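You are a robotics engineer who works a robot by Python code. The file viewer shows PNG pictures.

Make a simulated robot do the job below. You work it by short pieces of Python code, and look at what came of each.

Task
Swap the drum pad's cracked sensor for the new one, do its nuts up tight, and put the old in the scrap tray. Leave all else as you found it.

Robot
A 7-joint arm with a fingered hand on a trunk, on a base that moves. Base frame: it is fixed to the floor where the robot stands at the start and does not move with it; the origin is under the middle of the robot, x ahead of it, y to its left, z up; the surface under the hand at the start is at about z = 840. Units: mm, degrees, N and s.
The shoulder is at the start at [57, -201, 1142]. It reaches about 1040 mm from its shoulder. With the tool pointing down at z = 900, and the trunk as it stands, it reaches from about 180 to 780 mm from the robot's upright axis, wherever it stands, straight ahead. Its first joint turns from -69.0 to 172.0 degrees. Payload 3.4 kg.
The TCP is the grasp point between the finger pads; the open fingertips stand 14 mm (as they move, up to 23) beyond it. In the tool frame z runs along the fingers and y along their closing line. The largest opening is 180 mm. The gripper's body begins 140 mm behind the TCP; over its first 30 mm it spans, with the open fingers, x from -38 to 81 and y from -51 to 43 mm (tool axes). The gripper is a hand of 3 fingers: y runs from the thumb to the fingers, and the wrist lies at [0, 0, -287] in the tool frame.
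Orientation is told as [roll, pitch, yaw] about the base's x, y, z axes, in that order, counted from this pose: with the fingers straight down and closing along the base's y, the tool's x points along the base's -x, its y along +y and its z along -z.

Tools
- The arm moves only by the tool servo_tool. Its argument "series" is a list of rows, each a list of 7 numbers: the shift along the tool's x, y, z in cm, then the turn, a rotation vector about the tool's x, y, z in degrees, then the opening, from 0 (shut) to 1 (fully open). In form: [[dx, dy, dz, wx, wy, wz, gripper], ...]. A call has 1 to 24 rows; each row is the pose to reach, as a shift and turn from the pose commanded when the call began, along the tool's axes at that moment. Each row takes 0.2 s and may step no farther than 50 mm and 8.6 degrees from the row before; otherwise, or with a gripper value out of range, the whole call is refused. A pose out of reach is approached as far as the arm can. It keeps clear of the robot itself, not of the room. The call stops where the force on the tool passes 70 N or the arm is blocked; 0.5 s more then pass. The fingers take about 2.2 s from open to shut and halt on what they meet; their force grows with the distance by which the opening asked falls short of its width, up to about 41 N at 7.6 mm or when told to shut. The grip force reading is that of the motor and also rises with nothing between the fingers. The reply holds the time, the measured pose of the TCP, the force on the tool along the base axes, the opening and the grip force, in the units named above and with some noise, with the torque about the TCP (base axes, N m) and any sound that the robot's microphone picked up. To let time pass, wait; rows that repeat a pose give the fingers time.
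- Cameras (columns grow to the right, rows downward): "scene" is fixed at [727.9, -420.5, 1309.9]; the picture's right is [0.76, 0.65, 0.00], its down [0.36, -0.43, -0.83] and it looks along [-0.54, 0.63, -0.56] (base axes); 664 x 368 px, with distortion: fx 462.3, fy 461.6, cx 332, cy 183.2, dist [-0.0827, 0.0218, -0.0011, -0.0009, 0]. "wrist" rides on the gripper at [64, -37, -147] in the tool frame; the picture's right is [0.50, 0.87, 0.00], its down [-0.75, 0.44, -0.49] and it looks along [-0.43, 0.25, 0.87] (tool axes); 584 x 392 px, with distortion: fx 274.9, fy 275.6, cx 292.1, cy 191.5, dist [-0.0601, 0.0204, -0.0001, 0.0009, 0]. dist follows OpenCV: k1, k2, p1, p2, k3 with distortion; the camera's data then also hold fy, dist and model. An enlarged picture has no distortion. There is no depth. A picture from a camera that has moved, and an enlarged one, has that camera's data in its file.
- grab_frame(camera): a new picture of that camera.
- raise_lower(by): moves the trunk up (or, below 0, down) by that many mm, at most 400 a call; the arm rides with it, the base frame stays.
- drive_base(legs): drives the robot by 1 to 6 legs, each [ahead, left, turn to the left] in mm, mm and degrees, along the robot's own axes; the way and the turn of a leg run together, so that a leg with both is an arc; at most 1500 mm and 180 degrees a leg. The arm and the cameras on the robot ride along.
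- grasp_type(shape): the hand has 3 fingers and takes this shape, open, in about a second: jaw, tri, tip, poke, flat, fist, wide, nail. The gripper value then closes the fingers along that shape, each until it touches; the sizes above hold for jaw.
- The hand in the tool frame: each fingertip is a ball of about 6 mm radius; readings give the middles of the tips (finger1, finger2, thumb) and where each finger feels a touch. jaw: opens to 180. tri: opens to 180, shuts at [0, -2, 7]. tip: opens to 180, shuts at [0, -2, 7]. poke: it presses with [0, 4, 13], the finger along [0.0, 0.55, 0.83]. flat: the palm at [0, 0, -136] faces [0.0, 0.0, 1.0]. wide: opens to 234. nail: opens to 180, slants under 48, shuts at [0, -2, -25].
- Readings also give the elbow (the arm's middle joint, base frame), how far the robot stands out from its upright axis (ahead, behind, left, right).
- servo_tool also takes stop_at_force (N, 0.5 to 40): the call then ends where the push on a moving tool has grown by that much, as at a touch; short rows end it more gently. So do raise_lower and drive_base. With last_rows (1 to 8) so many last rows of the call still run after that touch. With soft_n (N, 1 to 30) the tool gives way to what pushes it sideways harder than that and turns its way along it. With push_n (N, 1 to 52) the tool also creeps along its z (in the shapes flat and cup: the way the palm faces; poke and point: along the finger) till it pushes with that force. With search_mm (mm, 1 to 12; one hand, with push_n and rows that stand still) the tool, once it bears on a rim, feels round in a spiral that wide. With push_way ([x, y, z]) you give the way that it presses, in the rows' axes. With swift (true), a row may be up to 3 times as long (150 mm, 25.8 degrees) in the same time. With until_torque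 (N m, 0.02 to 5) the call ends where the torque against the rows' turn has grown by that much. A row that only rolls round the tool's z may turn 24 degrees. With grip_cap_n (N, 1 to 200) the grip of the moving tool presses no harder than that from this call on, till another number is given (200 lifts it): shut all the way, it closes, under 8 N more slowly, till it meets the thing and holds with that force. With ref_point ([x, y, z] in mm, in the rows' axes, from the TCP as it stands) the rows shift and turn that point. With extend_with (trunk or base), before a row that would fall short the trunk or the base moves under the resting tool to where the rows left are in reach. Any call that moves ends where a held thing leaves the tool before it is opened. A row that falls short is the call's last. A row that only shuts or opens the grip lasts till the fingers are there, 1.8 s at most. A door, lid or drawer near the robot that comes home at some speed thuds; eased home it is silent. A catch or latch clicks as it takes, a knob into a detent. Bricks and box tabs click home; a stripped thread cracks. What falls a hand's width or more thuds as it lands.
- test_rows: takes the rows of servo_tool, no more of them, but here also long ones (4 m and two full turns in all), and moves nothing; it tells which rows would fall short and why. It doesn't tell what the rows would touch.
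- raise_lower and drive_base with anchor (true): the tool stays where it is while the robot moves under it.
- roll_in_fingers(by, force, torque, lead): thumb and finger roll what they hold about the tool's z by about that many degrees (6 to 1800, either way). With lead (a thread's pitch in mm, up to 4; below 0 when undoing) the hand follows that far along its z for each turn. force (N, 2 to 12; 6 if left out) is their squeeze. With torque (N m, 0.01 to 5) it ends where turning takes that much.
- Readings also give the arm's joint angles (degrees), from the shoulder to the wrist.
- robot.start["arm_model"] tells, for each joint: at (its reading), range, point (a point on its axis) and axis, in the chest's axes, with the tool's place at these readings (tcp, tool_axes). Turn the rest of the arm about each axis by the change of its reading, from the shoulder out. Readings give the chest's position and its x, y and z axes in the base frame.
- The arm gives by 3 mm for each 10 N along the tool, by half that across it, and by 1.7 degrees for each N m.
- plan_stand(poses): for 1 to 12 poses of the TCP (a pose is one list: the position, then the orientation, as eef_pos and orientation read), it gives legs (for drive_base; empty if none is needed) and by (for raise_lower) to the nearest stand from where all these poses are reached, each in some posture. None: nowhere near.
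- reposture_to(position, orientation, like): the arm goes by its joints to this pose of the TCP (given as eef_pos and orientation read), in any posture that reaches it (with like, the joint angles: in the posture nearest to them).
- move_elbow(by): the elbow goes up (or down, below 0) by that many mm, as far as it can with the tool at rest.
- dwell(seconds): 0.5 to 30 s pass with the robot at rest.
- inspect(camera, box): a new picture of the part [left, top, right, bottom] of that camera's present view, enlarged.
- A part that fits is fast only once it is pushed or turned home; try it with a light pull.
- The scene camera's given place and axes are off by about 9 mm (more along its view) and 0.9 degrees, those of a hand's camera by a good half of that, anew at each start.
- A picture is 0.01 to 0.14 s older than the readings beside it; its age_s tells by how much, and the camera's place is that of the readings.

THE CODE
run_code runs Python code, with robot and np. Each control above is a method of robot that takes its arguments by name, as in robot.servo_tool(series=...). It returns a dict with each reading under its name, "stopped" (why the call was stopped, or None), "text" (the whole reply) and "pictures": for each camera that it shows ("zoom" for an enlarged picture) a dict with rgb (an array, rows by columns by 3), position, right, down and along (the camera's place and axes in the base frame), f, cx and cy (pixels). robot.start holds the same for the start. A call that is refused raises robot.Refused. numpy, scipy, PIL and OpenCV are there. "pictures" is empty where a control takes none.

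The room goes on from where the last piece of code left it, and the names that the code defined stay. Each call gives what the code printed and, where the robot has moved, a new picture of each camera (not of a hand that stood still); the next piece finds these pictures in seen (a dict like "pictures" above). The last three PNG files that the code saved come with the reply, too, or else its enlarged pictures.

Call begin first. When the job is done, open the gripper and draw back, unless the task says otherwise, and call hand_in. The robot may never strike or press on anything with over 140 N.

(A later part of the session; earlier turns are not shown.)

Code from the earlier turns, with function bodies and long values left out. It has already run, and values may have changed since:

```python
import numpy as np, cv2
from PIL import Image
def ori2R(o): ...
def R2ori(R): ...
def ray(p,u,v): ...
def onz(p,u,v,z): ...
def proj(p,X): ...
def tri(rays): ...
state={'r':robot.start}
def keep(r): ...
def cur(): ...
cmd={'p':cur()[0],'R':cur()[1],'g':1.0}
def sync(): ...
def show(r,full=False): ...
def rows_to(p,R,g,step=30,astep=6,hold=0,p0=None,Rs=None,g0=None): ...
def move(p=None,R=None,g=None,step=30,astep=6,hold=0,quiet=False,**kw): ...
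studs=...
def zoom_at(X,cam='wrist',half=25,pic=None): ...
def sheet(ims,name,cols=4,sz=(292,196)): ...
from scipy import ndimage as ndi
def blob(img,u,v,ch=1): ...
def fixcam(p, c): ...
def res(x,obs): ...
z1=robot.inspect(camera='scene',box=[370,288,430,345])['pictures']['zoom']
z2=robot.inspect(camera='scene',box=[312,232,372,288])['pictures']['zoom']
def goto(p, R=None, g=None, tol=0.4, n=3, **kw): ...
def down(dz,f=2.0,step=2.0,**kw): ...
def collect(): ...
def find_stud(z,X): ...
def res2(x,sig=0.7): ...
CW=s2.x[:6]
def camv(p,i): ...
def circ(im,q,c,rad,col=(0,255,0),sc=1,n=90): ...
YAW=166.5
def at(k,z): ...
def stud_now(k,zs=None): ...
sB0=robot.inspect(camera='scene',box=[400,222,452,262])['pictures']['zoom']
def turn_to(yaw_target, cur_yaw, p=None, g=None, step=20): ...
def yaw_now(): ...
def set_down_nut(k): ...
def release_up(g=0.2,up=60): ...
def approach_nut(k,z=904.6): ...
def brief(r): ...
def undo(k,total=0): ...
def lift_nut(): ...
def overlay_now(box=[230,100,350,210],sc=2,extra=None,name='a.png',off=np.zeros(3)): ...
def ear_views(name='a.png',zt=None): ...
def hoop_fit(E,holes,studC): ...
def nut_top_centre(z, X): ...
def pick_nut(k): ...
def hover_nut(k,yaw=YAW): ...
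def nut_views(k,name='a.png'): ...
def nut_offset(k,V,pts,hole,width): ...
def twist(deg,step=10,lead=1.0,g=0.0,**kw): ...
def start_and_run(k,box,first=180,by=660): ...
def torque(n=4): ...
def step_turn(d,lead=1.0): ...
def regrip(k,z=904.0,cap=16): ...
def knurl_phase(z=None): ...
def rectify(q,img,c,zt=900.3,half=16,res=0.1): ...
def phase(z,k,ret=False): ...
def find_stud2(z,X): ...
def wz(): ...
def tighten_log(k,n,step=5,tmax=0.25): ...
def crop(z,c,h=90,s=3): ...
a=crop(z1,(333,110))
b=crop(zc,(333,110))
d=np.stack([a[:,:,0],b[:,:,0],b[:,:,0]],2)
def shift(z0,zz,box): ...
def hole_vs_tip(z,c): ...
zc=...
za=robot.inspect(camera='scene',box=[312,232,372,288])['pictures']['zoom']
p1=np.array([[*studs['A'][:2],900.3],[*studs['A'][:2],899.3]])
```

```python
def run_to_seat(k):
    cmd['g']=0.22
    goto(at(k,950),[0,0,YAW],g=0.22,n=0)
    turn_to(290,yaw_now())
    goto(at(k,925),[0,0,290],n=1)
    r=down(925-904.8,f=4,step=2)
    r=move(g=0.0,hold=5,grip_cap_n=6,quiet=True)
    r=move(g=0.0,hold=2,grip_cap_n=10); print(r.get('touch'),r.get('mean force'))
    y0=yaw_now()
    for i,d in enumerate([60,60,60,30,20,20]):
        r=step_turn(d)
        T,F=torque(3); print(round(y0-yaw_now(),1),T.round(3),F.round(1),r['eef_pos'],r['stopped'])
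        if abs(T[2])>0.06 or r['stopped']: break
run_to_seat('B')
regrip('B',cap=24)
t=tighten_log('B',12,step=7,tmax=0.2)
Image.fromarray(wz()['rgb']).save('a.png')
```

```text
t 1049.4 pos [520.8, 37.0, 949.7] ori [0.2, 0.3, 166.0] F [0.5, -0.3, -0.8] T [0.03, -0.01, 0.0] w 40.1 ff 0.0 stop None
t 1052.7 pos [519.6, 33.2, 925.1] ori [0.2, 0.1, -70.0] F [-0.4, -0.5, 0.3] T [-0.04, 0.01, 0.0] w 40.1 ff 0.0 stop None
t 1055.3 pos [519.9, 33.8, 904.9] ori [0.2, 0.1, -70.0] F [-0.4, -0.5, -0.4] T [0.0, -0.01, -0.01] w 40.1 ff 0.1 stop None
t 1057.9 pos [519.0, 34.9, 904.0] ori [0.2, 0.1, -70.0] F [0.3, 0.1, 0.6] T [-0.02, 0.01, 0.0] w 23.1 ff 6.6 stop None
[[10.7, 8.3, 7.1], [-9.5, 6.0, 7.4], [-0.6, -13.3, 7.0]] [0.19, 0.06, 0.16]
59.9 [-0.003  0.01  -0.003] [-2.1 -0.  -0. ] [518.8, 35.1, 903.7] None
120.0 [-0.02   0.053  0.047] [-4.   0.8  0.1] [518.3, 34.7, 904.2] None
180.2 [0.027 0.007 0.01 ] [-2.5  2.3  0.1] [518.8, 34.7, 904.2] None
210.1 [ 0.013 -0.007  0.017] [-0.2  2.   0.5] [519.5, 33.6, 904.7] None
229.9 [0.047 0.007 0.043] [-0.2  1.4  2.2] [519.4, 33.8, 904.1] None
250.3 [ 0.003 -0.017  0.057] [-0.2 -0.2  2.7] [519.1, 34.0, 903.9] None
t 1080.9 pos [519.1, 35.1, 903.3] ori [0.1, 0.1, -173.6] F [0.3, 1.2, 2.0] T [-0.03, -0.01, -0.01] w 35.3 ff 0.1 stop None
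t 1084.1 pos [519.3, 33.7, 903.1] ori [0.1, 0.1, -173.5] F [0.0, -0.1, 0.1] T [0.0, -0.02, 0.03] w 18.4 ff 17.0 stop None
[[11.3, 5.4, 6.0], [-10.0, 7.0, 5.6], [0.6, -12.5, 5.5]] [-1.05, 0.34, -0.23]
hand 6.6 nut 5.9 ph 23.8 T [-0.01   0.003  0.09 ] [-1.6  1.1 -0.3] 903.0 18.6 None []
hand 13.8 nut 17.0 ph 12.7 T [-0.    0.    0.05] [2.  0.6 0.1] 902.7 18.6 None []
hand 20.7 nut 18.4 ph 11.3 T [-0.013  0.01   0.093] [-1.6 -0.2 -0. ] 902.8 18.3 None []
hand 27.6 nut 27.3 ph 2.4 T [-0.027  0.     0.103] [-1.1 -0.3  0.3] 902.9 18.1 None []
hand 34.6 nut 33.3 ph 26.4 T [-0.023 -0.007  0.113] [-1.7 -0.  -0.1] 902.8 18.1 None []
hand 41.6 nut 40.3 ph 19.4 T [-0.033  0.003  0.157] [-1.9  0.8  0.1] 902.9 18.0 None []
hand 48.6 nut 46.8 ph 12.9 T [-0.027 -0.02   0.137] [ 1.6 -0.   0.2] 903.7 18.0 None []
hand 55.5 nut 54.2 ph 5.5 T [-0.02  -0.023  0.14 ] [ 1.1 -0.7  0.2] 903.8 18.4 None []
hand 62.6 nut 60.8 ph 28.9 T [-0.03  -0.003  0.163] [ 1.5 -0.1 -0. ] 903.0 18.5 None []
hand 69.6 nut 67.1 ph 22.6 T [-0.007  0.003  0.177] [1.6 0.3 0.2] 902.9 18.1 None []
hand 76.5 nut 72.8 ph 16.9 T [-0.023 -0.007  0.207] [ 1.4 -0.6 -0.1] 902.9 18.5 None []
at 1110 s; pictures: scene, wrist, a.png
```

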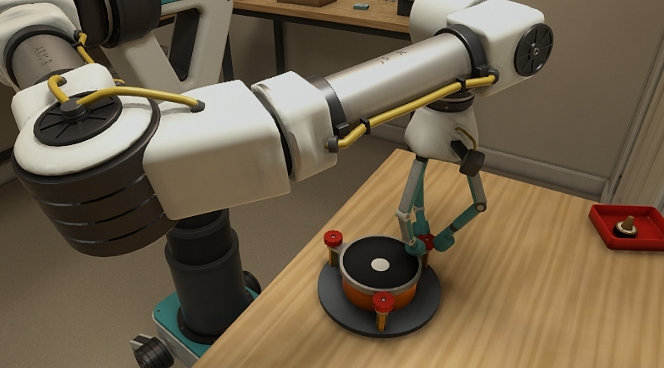

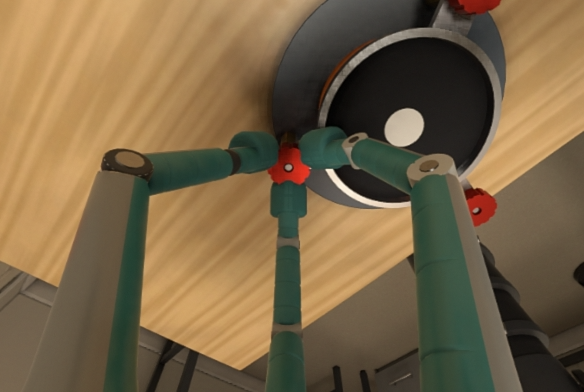

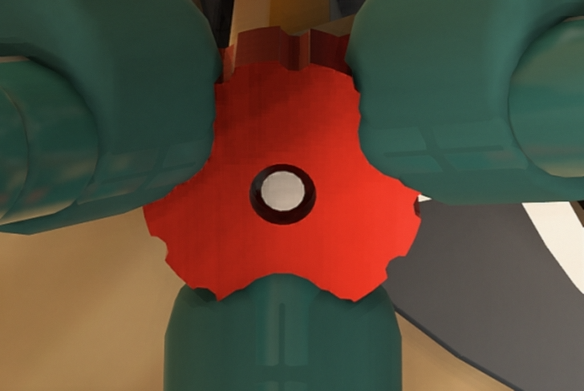

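```python
zz=robot.inspect(camera='scene',box=[390,215,470,275])
r=move(g=0.2,hold=2)
r=move(cmd['p']+[0,0,50],step=6)
r=goto([490,-37,960],[0,0,106.5],g=0.9,n=0)
r=keep(robot.dwell(seconds=0.5))
zP=robot.inspect(camera='wrist',box=[150,0,430,230])['pictures']['zoom']
z=robot.inspect(camera='scene',box=[305,215,455,345])
```

```text
t 1111.6 pos [519.1, 34.5, 904.3] ori [0.0, 0.0, 109.6] F [0.0, -0.1, 5.7] T [-0.06, 0.0, -0.05] w 36.7 ff 0.0 stop None
t 1113.9 pos [517.4, 33.9, 953.8] ori [-0.1, -0.1, 109.6] F [-0.2, -0.5, -1.0] T [0.0, -0.01, 0.0] w 36.8 ff 0.1 stop None
t 1115.0 pos [488.9, -34.3, 960.5] ori [-0.1, -0.2, 106.4] F [1.0, -0.3, -0.1] T [0.02, -0.01, 0.02] w 133.8 ff 0.0 stop None
at 1116 s; pictures: scene, wrist, 942_zoom.png, 947_zoom.png, 948_zoom.png
```

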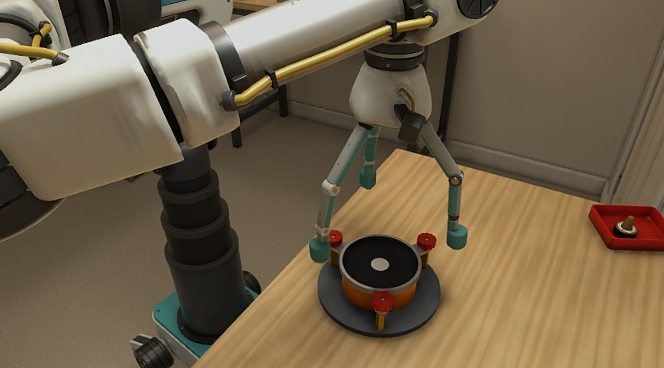

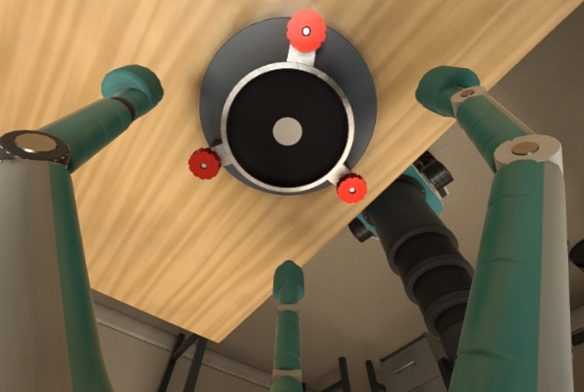

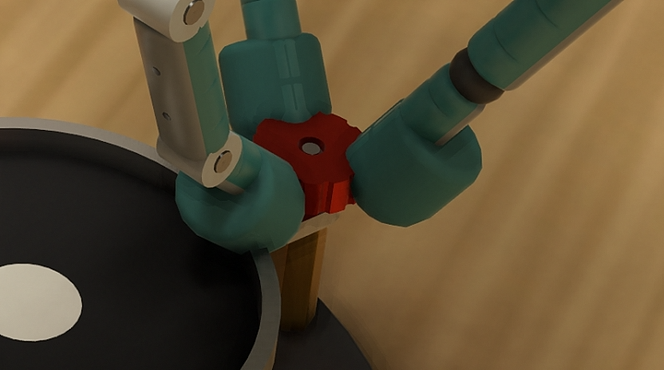

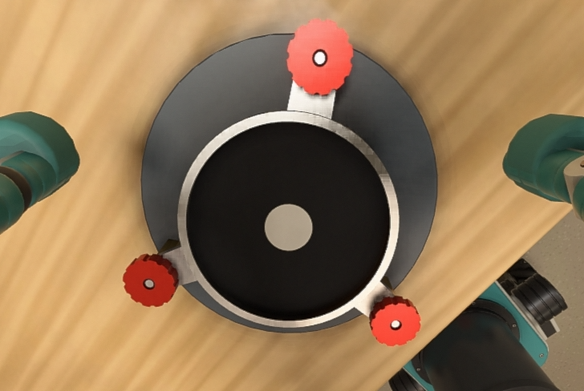

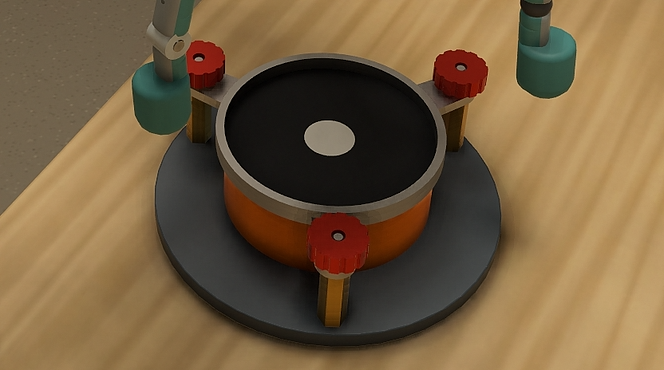

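```python
studs0={k:v.copy() for k,v in studs.items()}
def pad_pose(z,pts):
    q=fixcam(z,CW)
    P={}
    for k,uv in pts.items():
        a,b,n=blob(z['rgb'],*uv); P[k]=onz(q,a,b,899.2)
    A=np.array([studs0[k][:2] for k in 'ABC']); B=np.array([P[k][:2] for k in 'ABC'])
    a=A-A.mean(0); b=B-B.mean(0)
    ang=np.arctan2(np.sum(a[:,0]*b[:,1]-a[:,1]*b[:,0]),np.sum(a*b))
    Rm=np.array([[np.cos(ang),-np.sin(ang)],[np.sin(ang),np.cos(ang)]])
    for k in 'ABCO': studs[k]=np.r_[B.mean(0)+Rm@(studs0[k][:2]-A.mean(0)),studs0[k][2]]
    print('shift',(B.mean(0)-A.mean(0)).round(1),'turn',np.degrees(ang).round(1),{k:studs[k].round(1) for k in studs})
    return np.degrees(ang)
ANG=pad_pose(zP,{'A':(396,324),'B':(149,284),'C':(320,58)})
sB=robot.inspect(camera='scene',box=[400,222,452,262])['pictures']['zoom']
```

```text
shift [-11.6   4.1] turn -10.3 {'A': array([416.5, -40.8, 899.1]), 'B': array([519.6,  34.9, 899.2]), 'C': array([533.7, -92.3, 899.3]), 'O': array([490. , -32.8, 883.5])}
at 1116 s; pictures: 950_zoom.png
```

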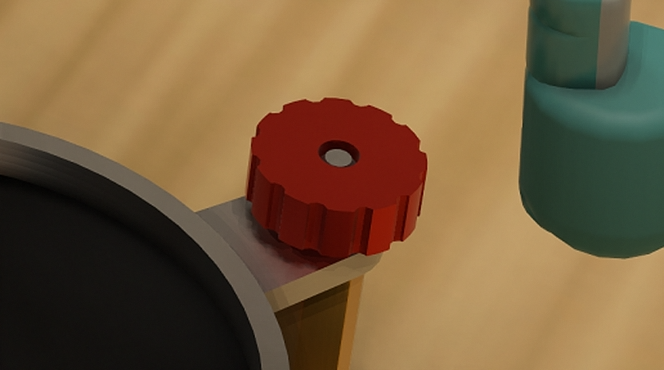

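```python
def hvt(z,c,name=None):
    h=36
    I=cv2.resize(z['rgb'][c[1]-h:c[1]+h,c[0]-h:c[0]+h].astype(np.float32),None,fx=8,fy=8,interpolation=cv2.INTER_CUBIC)
    m0=h*8; G=I[:,:,1]
    gm=G>0.5*(np.median(G[m0-20:m0+20,m0-20:m0+20])+np.median(G)); lab,n=ndi.label(gm); m=lab==lab[m0,m0]
    ct=max(cv2.findContours(m.astype(np.uint8),cv2.RETR_EXTERNAL,cv2.CHAIN_APPROX_NONE)[0],key=len)[:,0].astype(np.float32)
    top=ct[:,1].min()/8; yy,xx=np.nonzero(m)
    D=I[:,:,0]-G; col=D[:,int(xx.mean())-16:int(xx.mean())+16].mean(1)
    lv=0.5*(np.median(col[:40])+col[60:int(top*8)].min()); i=np.nonzero(col<lv)[0][0]
    gcol=G[:,int(xx.mean())-16:int(xx.mean())+16].mean(1); j=np.nonzero(gcol>0.5*(gcol[m0]+gcol[i+16]))[0]; j=j[j>i+8][0]
    return round((j-i)/8,2),I.clip(0,255).astype(np.uint8)
a,Ia=hvt(sB0,(335,152)); b,Ib=hvt(sB,(339,158)); print(a,b)
print('C',hvt(z1,(333,110))[0],hvt(zc,(333,110))[0])
print(np.diff(proj(sB,np.array([[*studs['B'][:2],900.3],[*studs['B'][:2],899.3]])),axis=0))
Image.fromarray(np.hstack([Ia,Ib])).save('a.png')
```

```text
8.12 7.75
C 7.0 7.0
[[-0.80793272  5.12338296]]
at 1116 s; pictures: a.png
```

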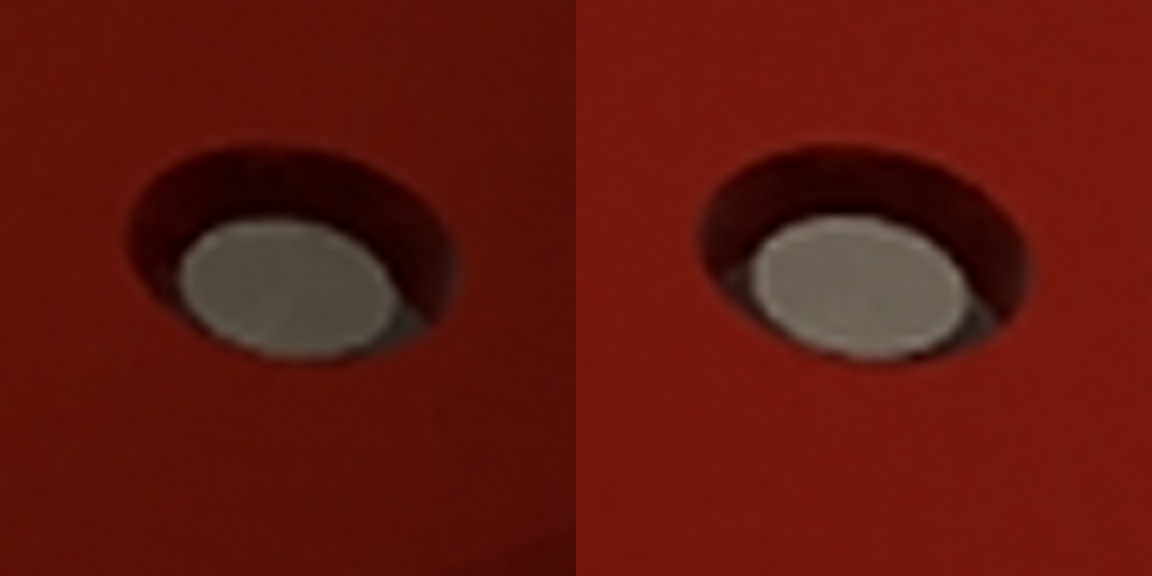

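```python
YW=YAW+ANG
def run_to_seat(k,z=905.8,steps=[60,60,60,30,20,20]):
    goto(at(k,950),[0,0,YW],g=0.22,n=0)
    turn_to(290,yaw_now())
    goto(at(k,925),[0,0,290],n=1)
    r=down(925-z,f=4,step=2)
    r=move(g=0.0,hold=5,grip_cap_n=6,quiet=True)
    r=move(g=0.0,hold=3,grip_cap_n=7.5); print(r.get('touch'),r.get('mean force'))
    y0=yaw_now()
    for i,d in enumerate(steps):
        r=step_turn(d)
        T,F=torque(3); print(round(y0-yaw_now(),1),T.round(3),F.round(1),r['eef_pos'],r['gripper_width'],r['stopped'])
        if abs(T[2])>0.06 or r['stopped']: break
run_to_seat('A')
Image.fromarray(wz()['rgb']).save('a.png')
```

```text
t 1118.0 pos [416.7, -43.0, 950.8] ori [0.0, 0.0, 156.1] F [-0.3, -0.8, 0.8] T [0.03, -0.02, 0.02] w 38.6 ff 0.0 stop None
t 1121.4 pos [416.1, -40.5, 924.5] ori [0.3, 0.0, -70.0] F [-0.4, -0.5, 0.4] T [0.02, 0.03, 0.01] w 38.9 ff 0.1 stop None
t 1123.8 pos [416.4, -40.8, 906.8] ori [0.3, 0.0, -70.0] F [0.0, -0.2, -0.3] T [-0.02, 0.02, 0.03] w 38.9 ff 0.0 stop None
t 1126.6 pos [416.2, -42.5, 906.8] ori [0.2, 0.0, -70.0] F [-1.7, -0.5, 0.6] T [-0.02, 0.02, -0.07] w 20.5 ff 8.2 stop None
[[10.3, 5.8, 7.4], [-10.8, 8.5, 7.8], [-1.0, -12.6, 7.3]] [-2.0, -1.05, -0.04]
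59.8 [-0.023  0.013  0.027] [ 0.5 -1.2  0.1] [416.4, -42.0, 906.4] 20.9 None
119.7 [-0.017 -0.003  0.02 ] [ 1.5 -0.8  0.5] [415.6, -41.0, 906.0] 20.4 None
179.9 [ 0.01  -0.033  0.043] [ 0.9 -1.1 -0. ] [417.0, -42.4, 906.9] 20.6 None
209.8 [-0.007  0.003  0.02 ] [ 1.4 -1.4  0.6] [416.8, -42.3, 906.7] 18.9 None
229.7 [-0.023 -0.02   0.02 ] [ 1.  -0.5 -0. ] [416.7, -42.7, 906.6] 20.1 None
249.9 [-0.003 -0.017 -0.01 ] [ 2.2 -1.5  0.3] [417.0, -42.0, 904.6] 19.3 None
at 1144 s; pictures: scene, wrist, a.png
```

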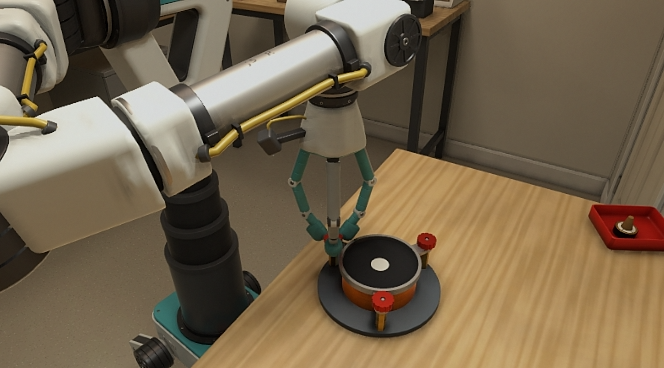

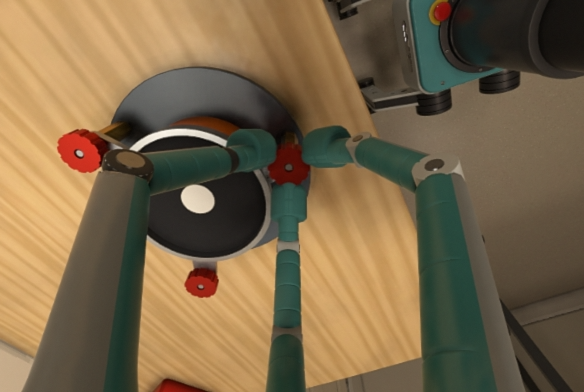

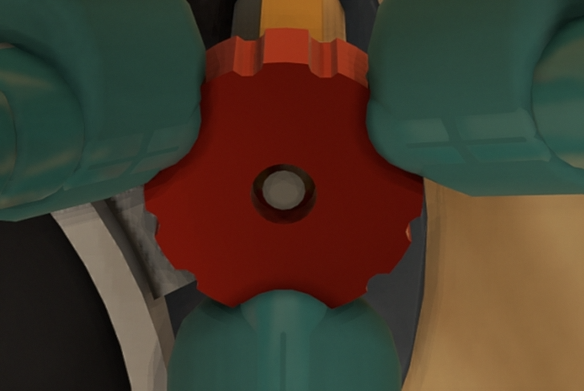

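```python
def regrip(k,z=904.6,cap=16,dy=20):
    r=move(g=0.19,hold=2,quiet=True)
    r=move(cmd['p']+[0,0,3],quiet=True)
    turn_to(YW+dy,yaw_now())
    goto(at(k,z),[0,0,YW+dy],n=1)
    r=move(g=0.0,hold=5,grip_cap_n=6,quiet=True)
    for c in [10,14,18,22]:
        if c<cap: r=move(g=0.0,hold=2,grip_cap_n=c,quiet=True)
    r=move(g=0.0,hold=3,grip_cap_n=cap); print(r.get('touch'),r.get('mean force'))
def pad_xy():
    z=robot.inspect(camera='scene',box=[355,245,415,290])['pictures']['zoom']
    I=z['rgb'].astype(float); m=(I.min(2)>90)&(I.max(2)-I.min(2)<45)
    lab,n=ndi.label(ndi.binary_opening(m,iterations=6)); 
    if n==0: return None
    sizes=ndi.sum(m,lab,range(1,n+1)); yy,xx=np.nonzero(lab==1+np.argmax(sizes))
    return onz(z,xx.mean(),yy.mean(),883.5)[:2].round(1),len(xx)
print(pad_xy())
regrip('A',cap=16)
t=tighten_log('A',6,step=7,tmax=0.2)
print(pad_xy())
Image.fromarray(wz()['rgb']).save('a.png')
```

```text
(array([517.7, -40.9]), 20492)
t 1149.9 pos [416.2, -40.7, 904.7] ori [-0.2, 0.0, 176.2] F [-0.9, -0.6, 1.2] T [-0.04, -0.03, -0.01] w 34.7 ff 0.1 stop None
t 1154.4 pos [417.4, -41.3, 904.7] ori [-0.1, 0.0, 176.2] F [3.2, -0.2, 0.0] T [-0.02, 0.0, 0.04] w 22.8 ff 15.8 stop None
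[[10.2, 6.3, 6.4], [-12.9, 7.1, 7.1], [-0.3, -12.7, 5.9]] [2.16, 0.03, 0.07]
hand 7.2 nut 7.7 ph 17.1 T [0.003 0.027 0.01 ] [ 2.2  1.  -0.1] 904.5 22.9 None []
hand 13.8 nut 15.1 ph 9.7 T [-0.01   0.02   0.023] [ 2.1 -1.5 -0.2] 903.2 23.0 None []
hand 21.1 nut 22.0 ph 2.8 T [-0.033 -0.017  0.047] [ 3.  -2.4 -0. ] 903.2 23.3 None []
hand 27.8 nut 26.9 ph 27.9 T [-0.03 -0.01  0.06] [ 1.9 -2.6  0.4] 903.2 22.8 None []
hand 35.0 nut 34.3 ph 20.5 T [-0.047  0.017  0.073] [ 2.5 -3.9  0.5] 903.2 22.8 None []
hand 41.7 nut 25.3 ph 29.5 T [-0.037 -0.02   0.047] [ 3.  -2.3  0.5] 903.2 22.5 None []
(array([519.1, -39.3]), 19802)
at 1168 s; pictures: scene, wrist, a.png
```

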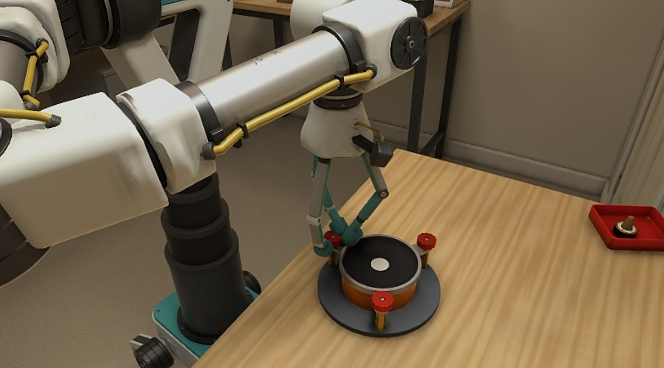

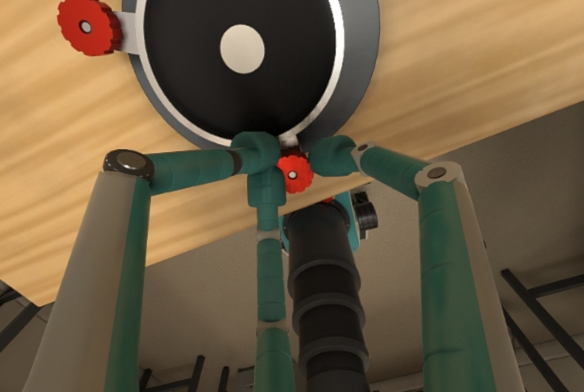

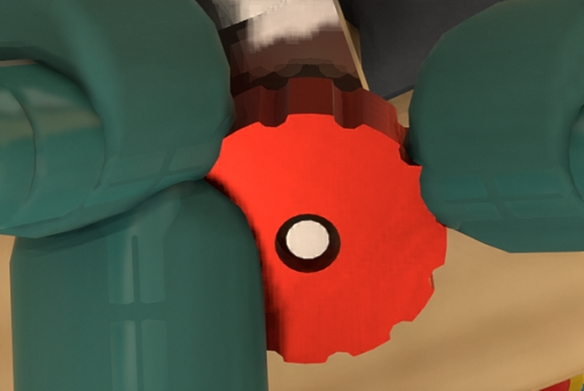

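```python
print(state['r']['fingertips'],state['r'].get('touch'))
r=move(g=0.2,hold=3); print(r['fingertips'])
r=move(cmd['p']+[0,0,18],step=4); print(r['fingertips'])
P,n,z=stud_now('A'); print(P,studs['A'],phase(z,'A'))
z=robot.inspect(camera='scene',box=[305,205,455,345])
```

```text
[[11.0, 14.0, 6.4], [-6.5, -12.1, -0.1], [-0.1, -12.1, 6.3]] [[7.3, 12.1, 5.6], None, [-1.7, -11.0, 3.9]]
t 1170.8 pos [421.6, -41.1, 906.7] ori [-0.3, 0.0, 134.3] F [0.9, 0.5, 8.2] T [0.2, -0.19, -0.02] w 36.9 ff 0.0 stop None
[[21.4, 13.0, 7.1], [-20.1, 12.3, 7.5], [0.6, -24.4, 7.5]]
t 1172.2 pos [415.8, -41.5, 921.1] ori [0.1, -0.1, 134.4] F [0.0, 0.3, 0.4] T [0.0, -0.01, -0.01] w 36.0 ff 0.1 stop None
[[21.4, 13.0, 7.1], [-20.1, 12.3, 7.5], [0.3, -24.7, 7.3]]
[415.4563716  -41.43478796 899.10864028] [416.54365695 -40.84084426 899.10864028] 0.4
at 1172 s; pictures: scene, wrist, 1031_zoom.png, 1032_zoom.png
```

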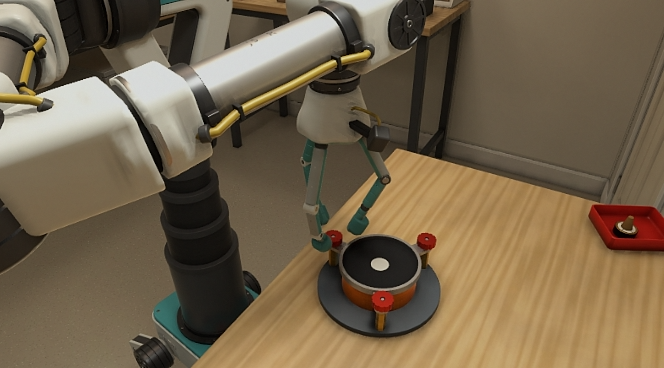

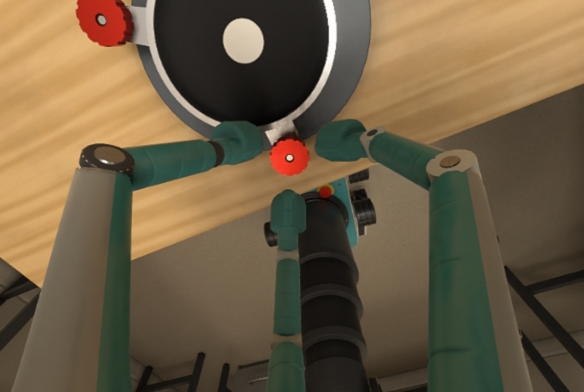

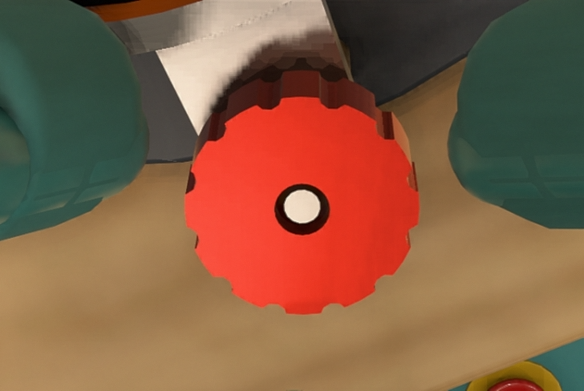

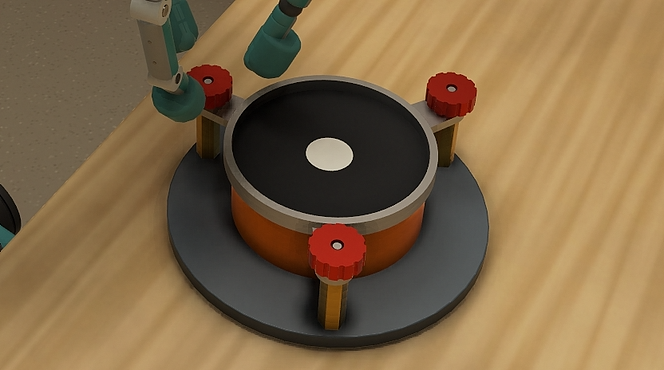

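```python
def centre_by_force(n=4):
    for i in range(n):
        r=keep(robot.dwell(seconds=0.6)); F=np.array(r['mean force'])
        if np.hypot(*F[:2])<0.6: break
        move(cmd['p']+np.r_[np.clip(F[:2]*0.3,-0.8,0.8),0],quiet=True)
    print('centred',F,r['eef_pos'],r.get('touch'))
def grip_nut(k,z=904.3,cap=16,dy=20):
    goto(at(k,922),[0,0,YW+dy],g=0.19,n=1)
    r=down(922-z,f=3,step=1.5)
    r=move(g=0.0,hold=5,grip_cap_n=6,quiet=True)
    centre_by_force()
    for c in [10,14,18,22]:
        if c<cap: r=move(g=0.0,hold=2,grip_cap_n=c,quiet=True)
    r=move(g=0.0,hold=3,grip_cap_n=cap,quiet=True)
    centre_by_force(2)
def let_go():
    r=move(g=0.0,hold=1,grip_cap_n=6,quiet=True)
    r=move(g=0.165,hold=2,quiet=True)
    r=move(cmd['p']+[0,0,18],step=3)
def tighten_log(k,n,step=5,tmax=0.25):
    ph0=phase(wz(),k); y0=yaw_now(); tot=0
    for i in range(n):
        r=step_turn(step)
        snd=[l for l in r['text'].split('\n') if 'sound' in l or 'heard' in l]
        T,F=torque(3); ph=phase(wz(),k)
        d=(ph0-ph+10)%30-10; tot+=d; ph0=ph
        ft=np.array(state['r']['fingertips']); an=np.degrees(np.arctan2(ft[:,1],ft[:,0])).round()
        print('hand',round(y0-yaw_now(),1),'nut',round(tot,1),'ph',ph,'T',T.round(3),F.round(1),r['eef_pos'][2],r['gripper_width'],an,r['stopped'],snd)
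        if abs(T[2])>tmax or r['stopped'] or snd or np.abs(an-[30,150,-90]).max()>15: break
        if np.hypot(*F[:2])>1.5: move(cmd['p']+np.r_[np.clip(F[:2]*0.2,-0.6,0.6),0],quiet=True)
    return T[2]
studs['A'][:2]=[416.0,-41.2]
grip_nut('A',cap=16,dy=22)
t=tighten_log('A',6,step=7,tmax=0.2)
Image.fromarray(wz()['rgb']).save('a.png')
```

```text
t 1174.8 pos [415.3, -41.9, 921.2] ori [-0.2, 0.0, 177.9] F [0.3, 0.5, 0.4] T [-0.01, -0.05, 0.03] w 34.5 ff 0.0 stop None
t 1177.7 pos [416.2, -41.6, 904.1] ori [-0.2, 0.0, 177.8] F [-1.9, -0.2, -0.6] T [-0.06, 0.02, 0.0] w 34.5 ff 0.0 stop None
centred [-0.31 -0.37  0.08] [416.2, -40.9, 903.8] [[11.6, 5.6, 6.9], [-11.2, 6.4, 6.7], [0.0, -12.7, 6.6]]
centred [-2.9  -0.08 -0.05] [414.3, -41.0, 903.4] [[12.6, 5.8, 7.4], [-10.1, 5.5, 6.4], [1.2, -13.6, 6.6]]
hand 6.9 nut -0.3 ph 0.2 T [-0.043 -0.033  0.03 ] [ 3.6 -1.8  0. ] 903.8 22.9 [ 25. 153. -89.] None []
hand 13.8 nut 3.5 ph 26.4 T [-0.03  -0.023  0.11 ] [ 2.7 -0.5 -0.2] 903.9 23.0 [ 33. 155. -89.] None []
hand 20.9 nut 9.2 ph 20.7 T [0.    0.043 0.09 ] [-1.6  0.8  0. ] 904.0 23.1 [ 28. 155. -88.] None []
hand 27.4 nut 11.4 ph 18.5 T [-0.017  0.017  0.153] [ 0.3 -0.8  0. ] 904.0 23.1 [ 28. 154. -90.] None []
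hand 34.7 nut 19.3 ph 10.6 T [0.027 0.037 0.157] [-1.5  0.9  0. ] 904.0 23.1 [ 30. 154. -92.] None []
hand 41.7 nut 24.4 ph 5.5 T [ 0.017 -0.003  0.177] [ 2.6  0.8 -0.1] 903.7 22.9 [ 26. 154. -92.] None []
at 1202 s; pictures: scene, wrist, a.png
```

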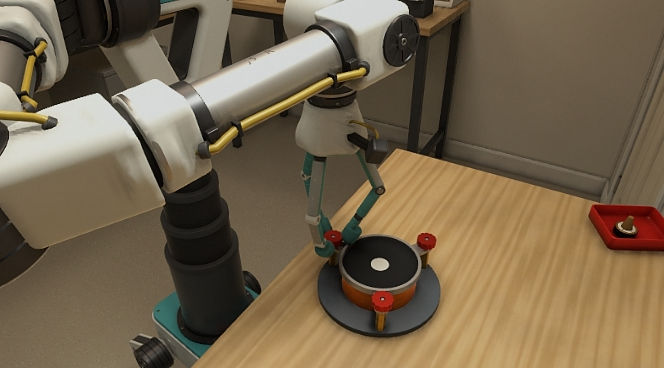

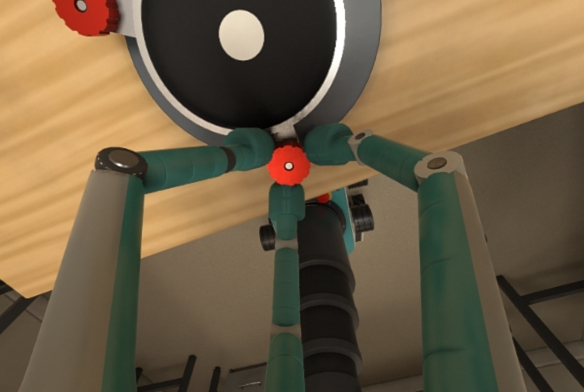

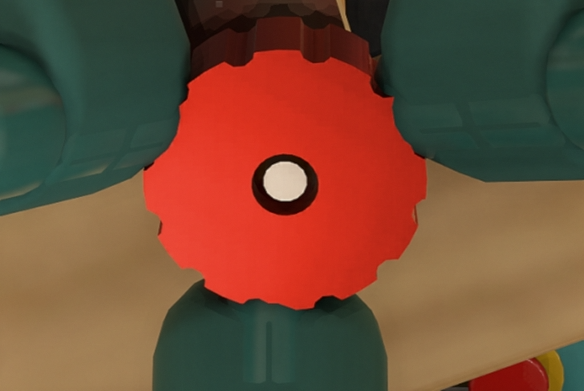

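```python
let_go()
grip_nut('A',cap=22,dy=24)
t=tighten_log('A',7,step=6.5,tmax=0.235)
Image.fromarray(wz()['rgb']).save('a.png')
```

```text
t 1206.4 pos [414.4, -40.3, 922.7] ori [-0.3, 0.4, 135.8] F [-0.2, 1.1, 0.0] T [0.02, 0.01, 0.01] w 30.1 ff 0.2 stop None
t 1209.0 pos [415.8, -40.5, 921.5] ori [-0.3, -0.3, 180.0] F [-0.7, -0.9, 0.3] T [0.01, 0.03, -0.01] w 34.8 ff 0.1 stop None
t 1211.6 pos [416.7, -42.1, 907.1] ori [-0.3, -0.2, 179.9] F [-0.5, -0.6, 2.8] T [-0.06, -0.04, 0.01] w 34.9 ff 0.0 stop None
centred [-0.27  0.18  0.4 ] [417.0, -42.1, 905.0] [[11.3, 6.3, 7.3], [-11.5, 6.6, 7.0], [-1.8, -12.9, 7.2]]
centred [-0.01 -0.01  0.09] [417.1, -41.3, 904.7] [[11.2, 6.0, 5.4], [-11.3, 7.0, 6.5], [-0.4, -12.5, 5.9]]
hand 6.2 nut 1.2 ph 6.4 T [-0.013  0.     0.007] [ 0.9 -1.1 -0. ] 904.9 23.8 [ 25. 150. -92.] None []
hand 12.6 nut 3.4 ph 4.2 T [-0.023  0.003  0.147] [-0.  -1.  -0.7] 905.1 23.8 [ 24. 148. -89.] None []
hand 19.1 nut 12.1 ph 25.5 T [-0.023 -0.007  0.203] [ 0.  -0.1 -0.4] 905.1 23.7 [ 28. 152. -89.] None []
hand 25.7 nut 15.7 ph 21.9 T [-0.007  0.017  0.207] [ 0.3  0.3 -1.5] 905.4 23.7 [ 29. 150. -89.] None []
hand 31.9 nut 22.0 ph 15.6 T [0.033 0.007 0.213] [ 0.3 -1.2 -0.5] 905.3 23.3 [ 29. 150. -89.] None []
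hand 38.4 nut 28.0 ph 9.6 T [ 0.02  -0.003  0.26 ] [ 0.9 -1.8 -0.4] 905.3 23.3 [ 30. 150. -89.] None []
at 1234 s; pictures: scene, wrist, a.png
```

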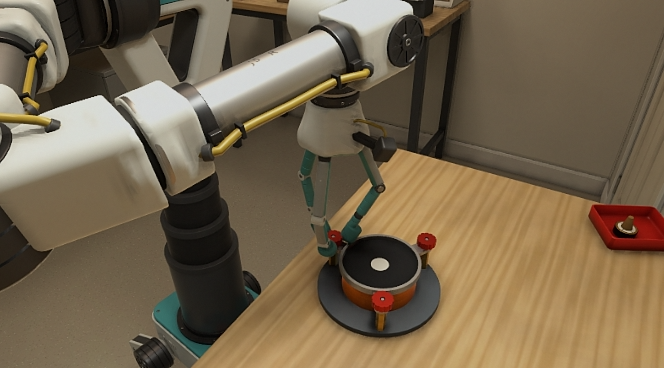

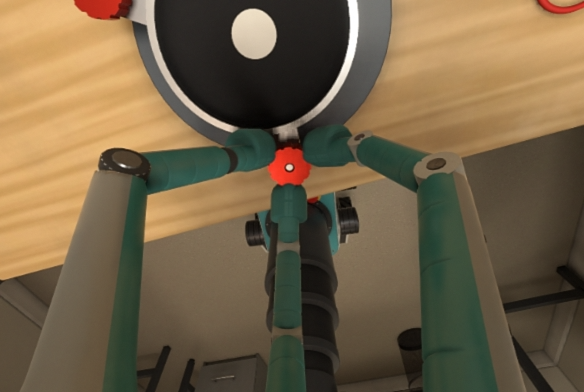

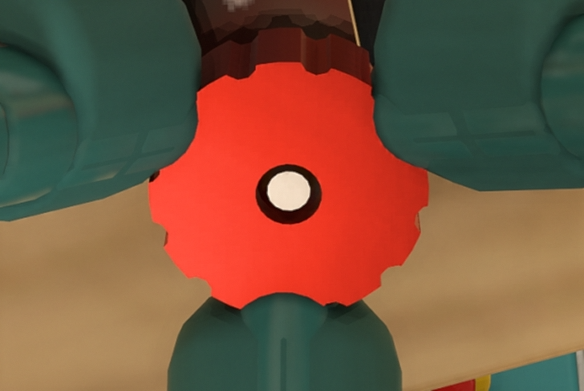

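```python
let_go()
move(cmd['p']+[0,0,20],quiet=True)
move(at('B',942),[0,0,YW+22],g=0.19,quiet=True)
P,n,z=stud_now('B'); print(P,studs['B'])
grip_nut('B',z=904.6,cap=22,dy=22)
t=tighten_log('B',7,step=6.5,tmax=0.235)
Image.fromarray(wz()['rgb']).save('a.png')
```

```text
t 1238.2 pos [415.9, -40.3, 922.7] ori [0.2, -0.2, 140.9] F [-0.5, -0.2, 0.2] T [-0.05, -0.01, -0.03] w 29.7 ff 0.1 stop None
[519.08866404  34.27167639 899.15443472] [519.64205247  34.88251742 899.15443472]
t 1242.3 pos [519.8, 34.5, 922.2] ori [0.1, 0.2, 177.8] F [-0.1, 0.1, 0.6] T [-0.01, -0.01, -0.01] w 34.6 ff 0.1 stop None
t 1245.1 pos [519.6, 34.8, 904.5] ori [0.1, 0.2, 177.8] F [-0.4, 0.7, 0.3] T [0.01, 0.02, -0.02] w 34.6 ff 0.0 stop None
centred [ 1.13 -0.04 -0.05] [518.5, 35.4, 903.5] [[11.2, 6.4, 6.8], [-12.4, 6.3, 6.9], [0.4, -11.8, 7.4]]
centred [-1.1   1.46 -0.17] [520.9, 35.1, 903.9] [[10.0, 6.3, 5.9], [-11.9, 6.1, 7.2], [-0.2, -12.1, 6.0]]
hand 6.2 nut 1.0 ph 14.4 T [0.007 0.    0.15 ] [-1.3 -0.9 -0.2] 903.6 22.2 [ 23. 147. -91.] None []
hand 12.6 nut 7.6 ph 7.8 T [-0.02  -0.02   0.243] [ 0.5 -2.1  0.1] 903.6 22.8 [ 30. 150. -91.] None []
at 1261 s; pictures: scene, wrist, a.png
```

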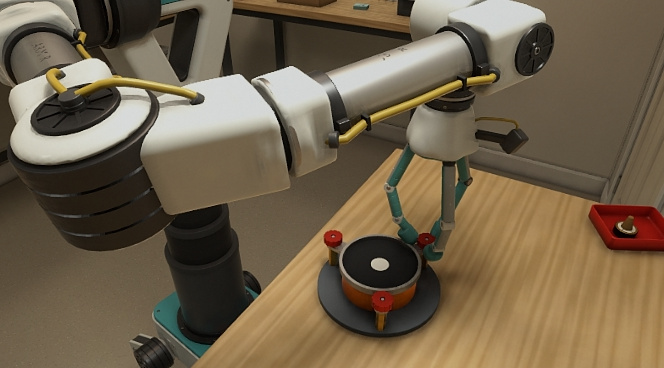

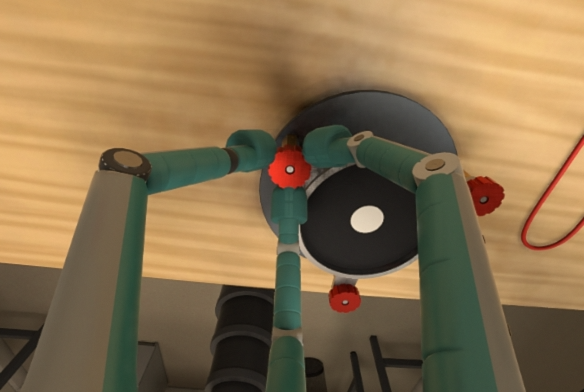

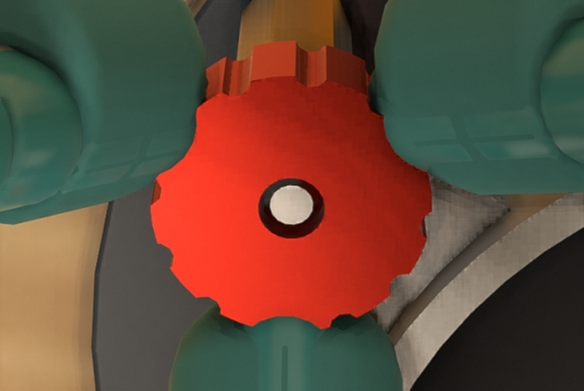

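```python
t=tighten_log('B',1,step=5,tmax=0.235)
let_go()
move(cmd['p']+[0,0,20],quiet=True)
move(at('C',942),[0,0,YW+15],g=0.19,quiet=True)
P,n,z=stud_now('C'); print(P,studs['C'])
studs['C'][:2]=(P[:2]+studs['C'][:2])/2
grip_nut('C',z=904.6,cap=22,dy=15)
t=tighten_log('C',5,step=5,tmax=0.225)
let_go()
```

```text
hand 4.9 nut 5.3 ph 2.5 T [-0.013  0.     0.273] [ 1.1 -2.5  0. ] 903.5 22.9 [ 30. 152. -91.] None []
t 1268.2 pos [520.3, 35.1, 922.4] ori [-0.1, -0.1, 159.8] F [0.1, -0.5, -0.2] T [0.0, 0.0, 0.0] w 30.4 ff 0.1 stop None
[533.75069454 -93.91725364 899.25883803] [533.69148165 -92.25750331 899.25883803]
t 1271.9 pos [533.4, -93.9, 922.1] ori [-0.4, -0.1, 170.5] F [-0.4, 0.0, -0.1] T [-0.01, 0.01, -0.01] w 34.5 ff 0.1 stop None
t 1274.6 pos [536.0, -93.3, 905.6] ori [-0.4, 0.1, 170.6] F [0.0, 0.8, -0.3] T [0.0, -0.01, 0.0] w 34.5 ff 0.0 stop None
centred [ 0.28 -0.53 -0.04] [536.1, -93.3, 905.3] [[9.1, 4.4, 6.7], [-13.5, 7.0, 7.8], [-0.4, -14.4, 6.7]]
centred [ 2.47 -0.44  0.18] [536.7, -94.4, 905.5] [[8.4, 5.1, 5.8], [-12.4, 7.4, 6.9], [-1.4, -13.1, 5.8]]
hand 4.5 nut 0.4 ph 12.5 T [-0.047  0.017  0.05 ] [ 0.1 -1.7 -0.1] 905.7 23.2 [ 30. 147. -92.] None []
hand 9.5 nut 1.8 ph 11.1 T [-0.007  0.057  0.17 ] [-2.8 -1.5 -0.1] 905.6 23.2 [ 31. 149. -92.] None []
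hand 14.6 nut 8.7 ph 4.2 T [0.037 0.017 0.087] [0.1 1.5 1.1] 905.8 22.6 [-176.  -94.  150.] None []
STOPPED: stopped in row 1: the held thing left the tool; the commanded pose is now the measured one
t 1296.3 pos [537.1, -90.9, 925.6] ori [-0.7, 0.0, 155.7] F [0.2, 0.0, 0.1] T [-0.03, -0.02, 0.01] w 29.0 ff 0.0 stop None
at 1296 s; pictures: scene, wrist, 1204_zoom.png, 1210_zoom.png, 1216_zoom.png
```

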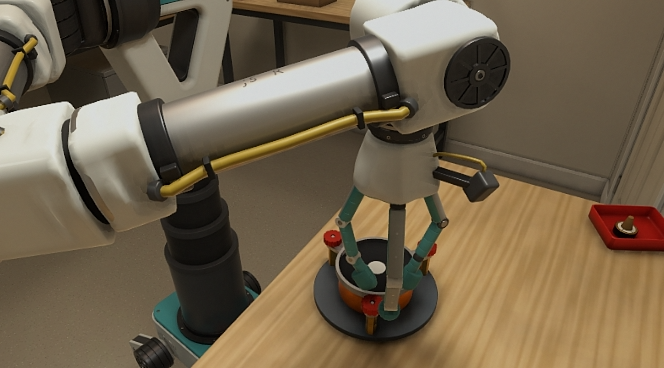

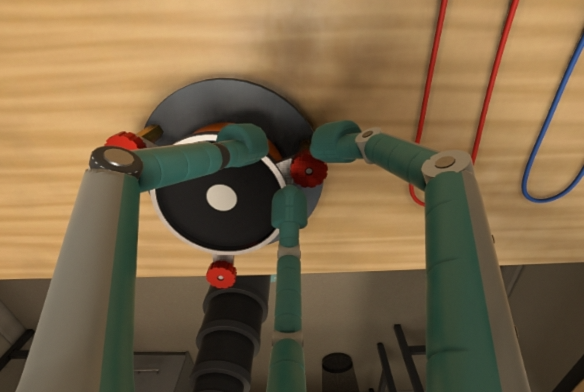

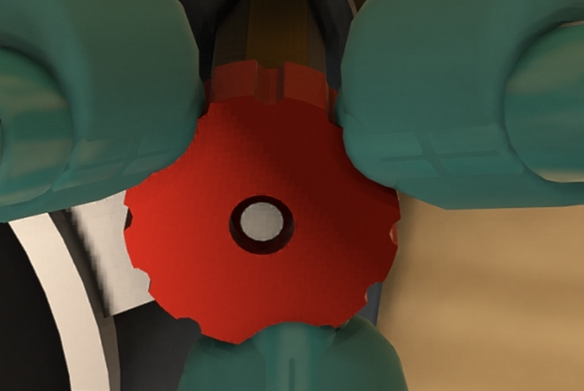

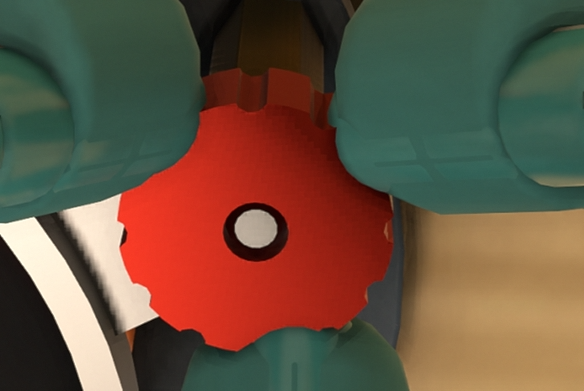

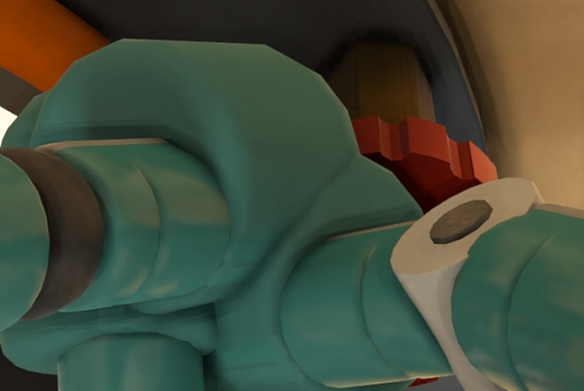

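```python
r=move(cmd['p']+[0,0,35],step=6)
r=goto([488,-38,960],[0,0,100],g=0.9,n=0)
r=keep(robot.dwell(seconds=0.5)); print(r['fingertips'])
zP=robot.inspect(camera='wrist',box=[150,0,430,230])['pictures']['zoom']
z=robot.inspect(camera='scene',box=[300,215,455,345])
```

```text
t 1297.9 pos [536.2, -90.8, 958.2] ori [-0.7, 0.0, 155.7] F [-0.9, 0.3, -0.9] T [0.0, 0.0, 0.0] w 29.0 ff 0.0 stop None
t 1300.3 pos [487.8, -37.2, 956.6] ori [0.1, 0.2, 99.8] F [0.4, -0.2, -1.0] T [0.02, 0.0, -0.03] w 162.3 ff 0.0 stop None
[[75.0, 43.8, 6.7], [-77.1, 42.7, 6.6], [-0.2, -86.9, 7.9]]
at 1301 s; pictures: scene, wrist, 1224_zoom.png, 1225_zoom.png
```

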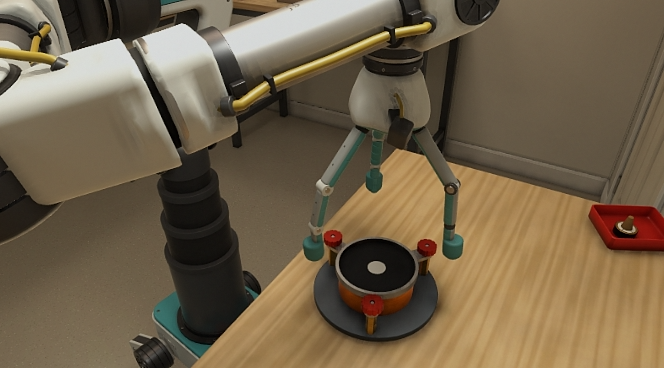

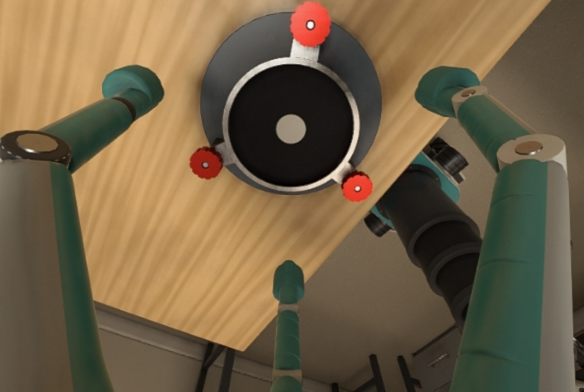

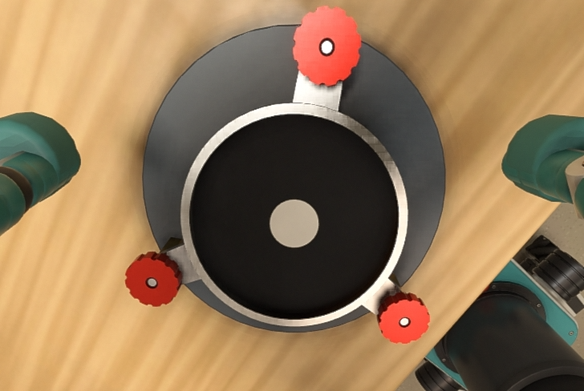

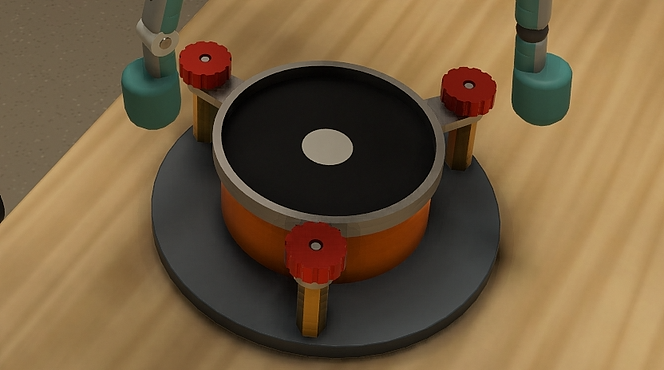

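```python
ANG=pad_pose(zP,{'A':(404,322),'B':(152,282),'C':(327,47)})
def nut_phases():
    pic=robot.grab_frame(camera='wrist')['pictures']['wrist']
    for k in 'ABC':
        z=zoom_at(studs[k],pic=fixcam(pic,CW),half=30)
        print(k,round((phase(z,k)-ANG)%30,1),end='; ')
    print()
nut_phases()
print('expected: A',(9.6+10.3)%30,'B',(2.5+10.3)%30,'C',22.9)
```

```text
shift [-10.  -4.] turn -16.2 {'A': array([417.7, -41.2, 899.1]), 'B': array([528.1,  23.3, 899.2]), 'C': array([ 528.8, -104.6,  899.3]), 'O': array([491.6, -40.9, 883.5])}
A 21.5; B 13.7; C 21.0; 
expected: A 19.9 B 12.8 C 22.9
at 1301 s; pictures: 1228_zoom.png, 1229_zoom.png, 1230_zoom.png
```

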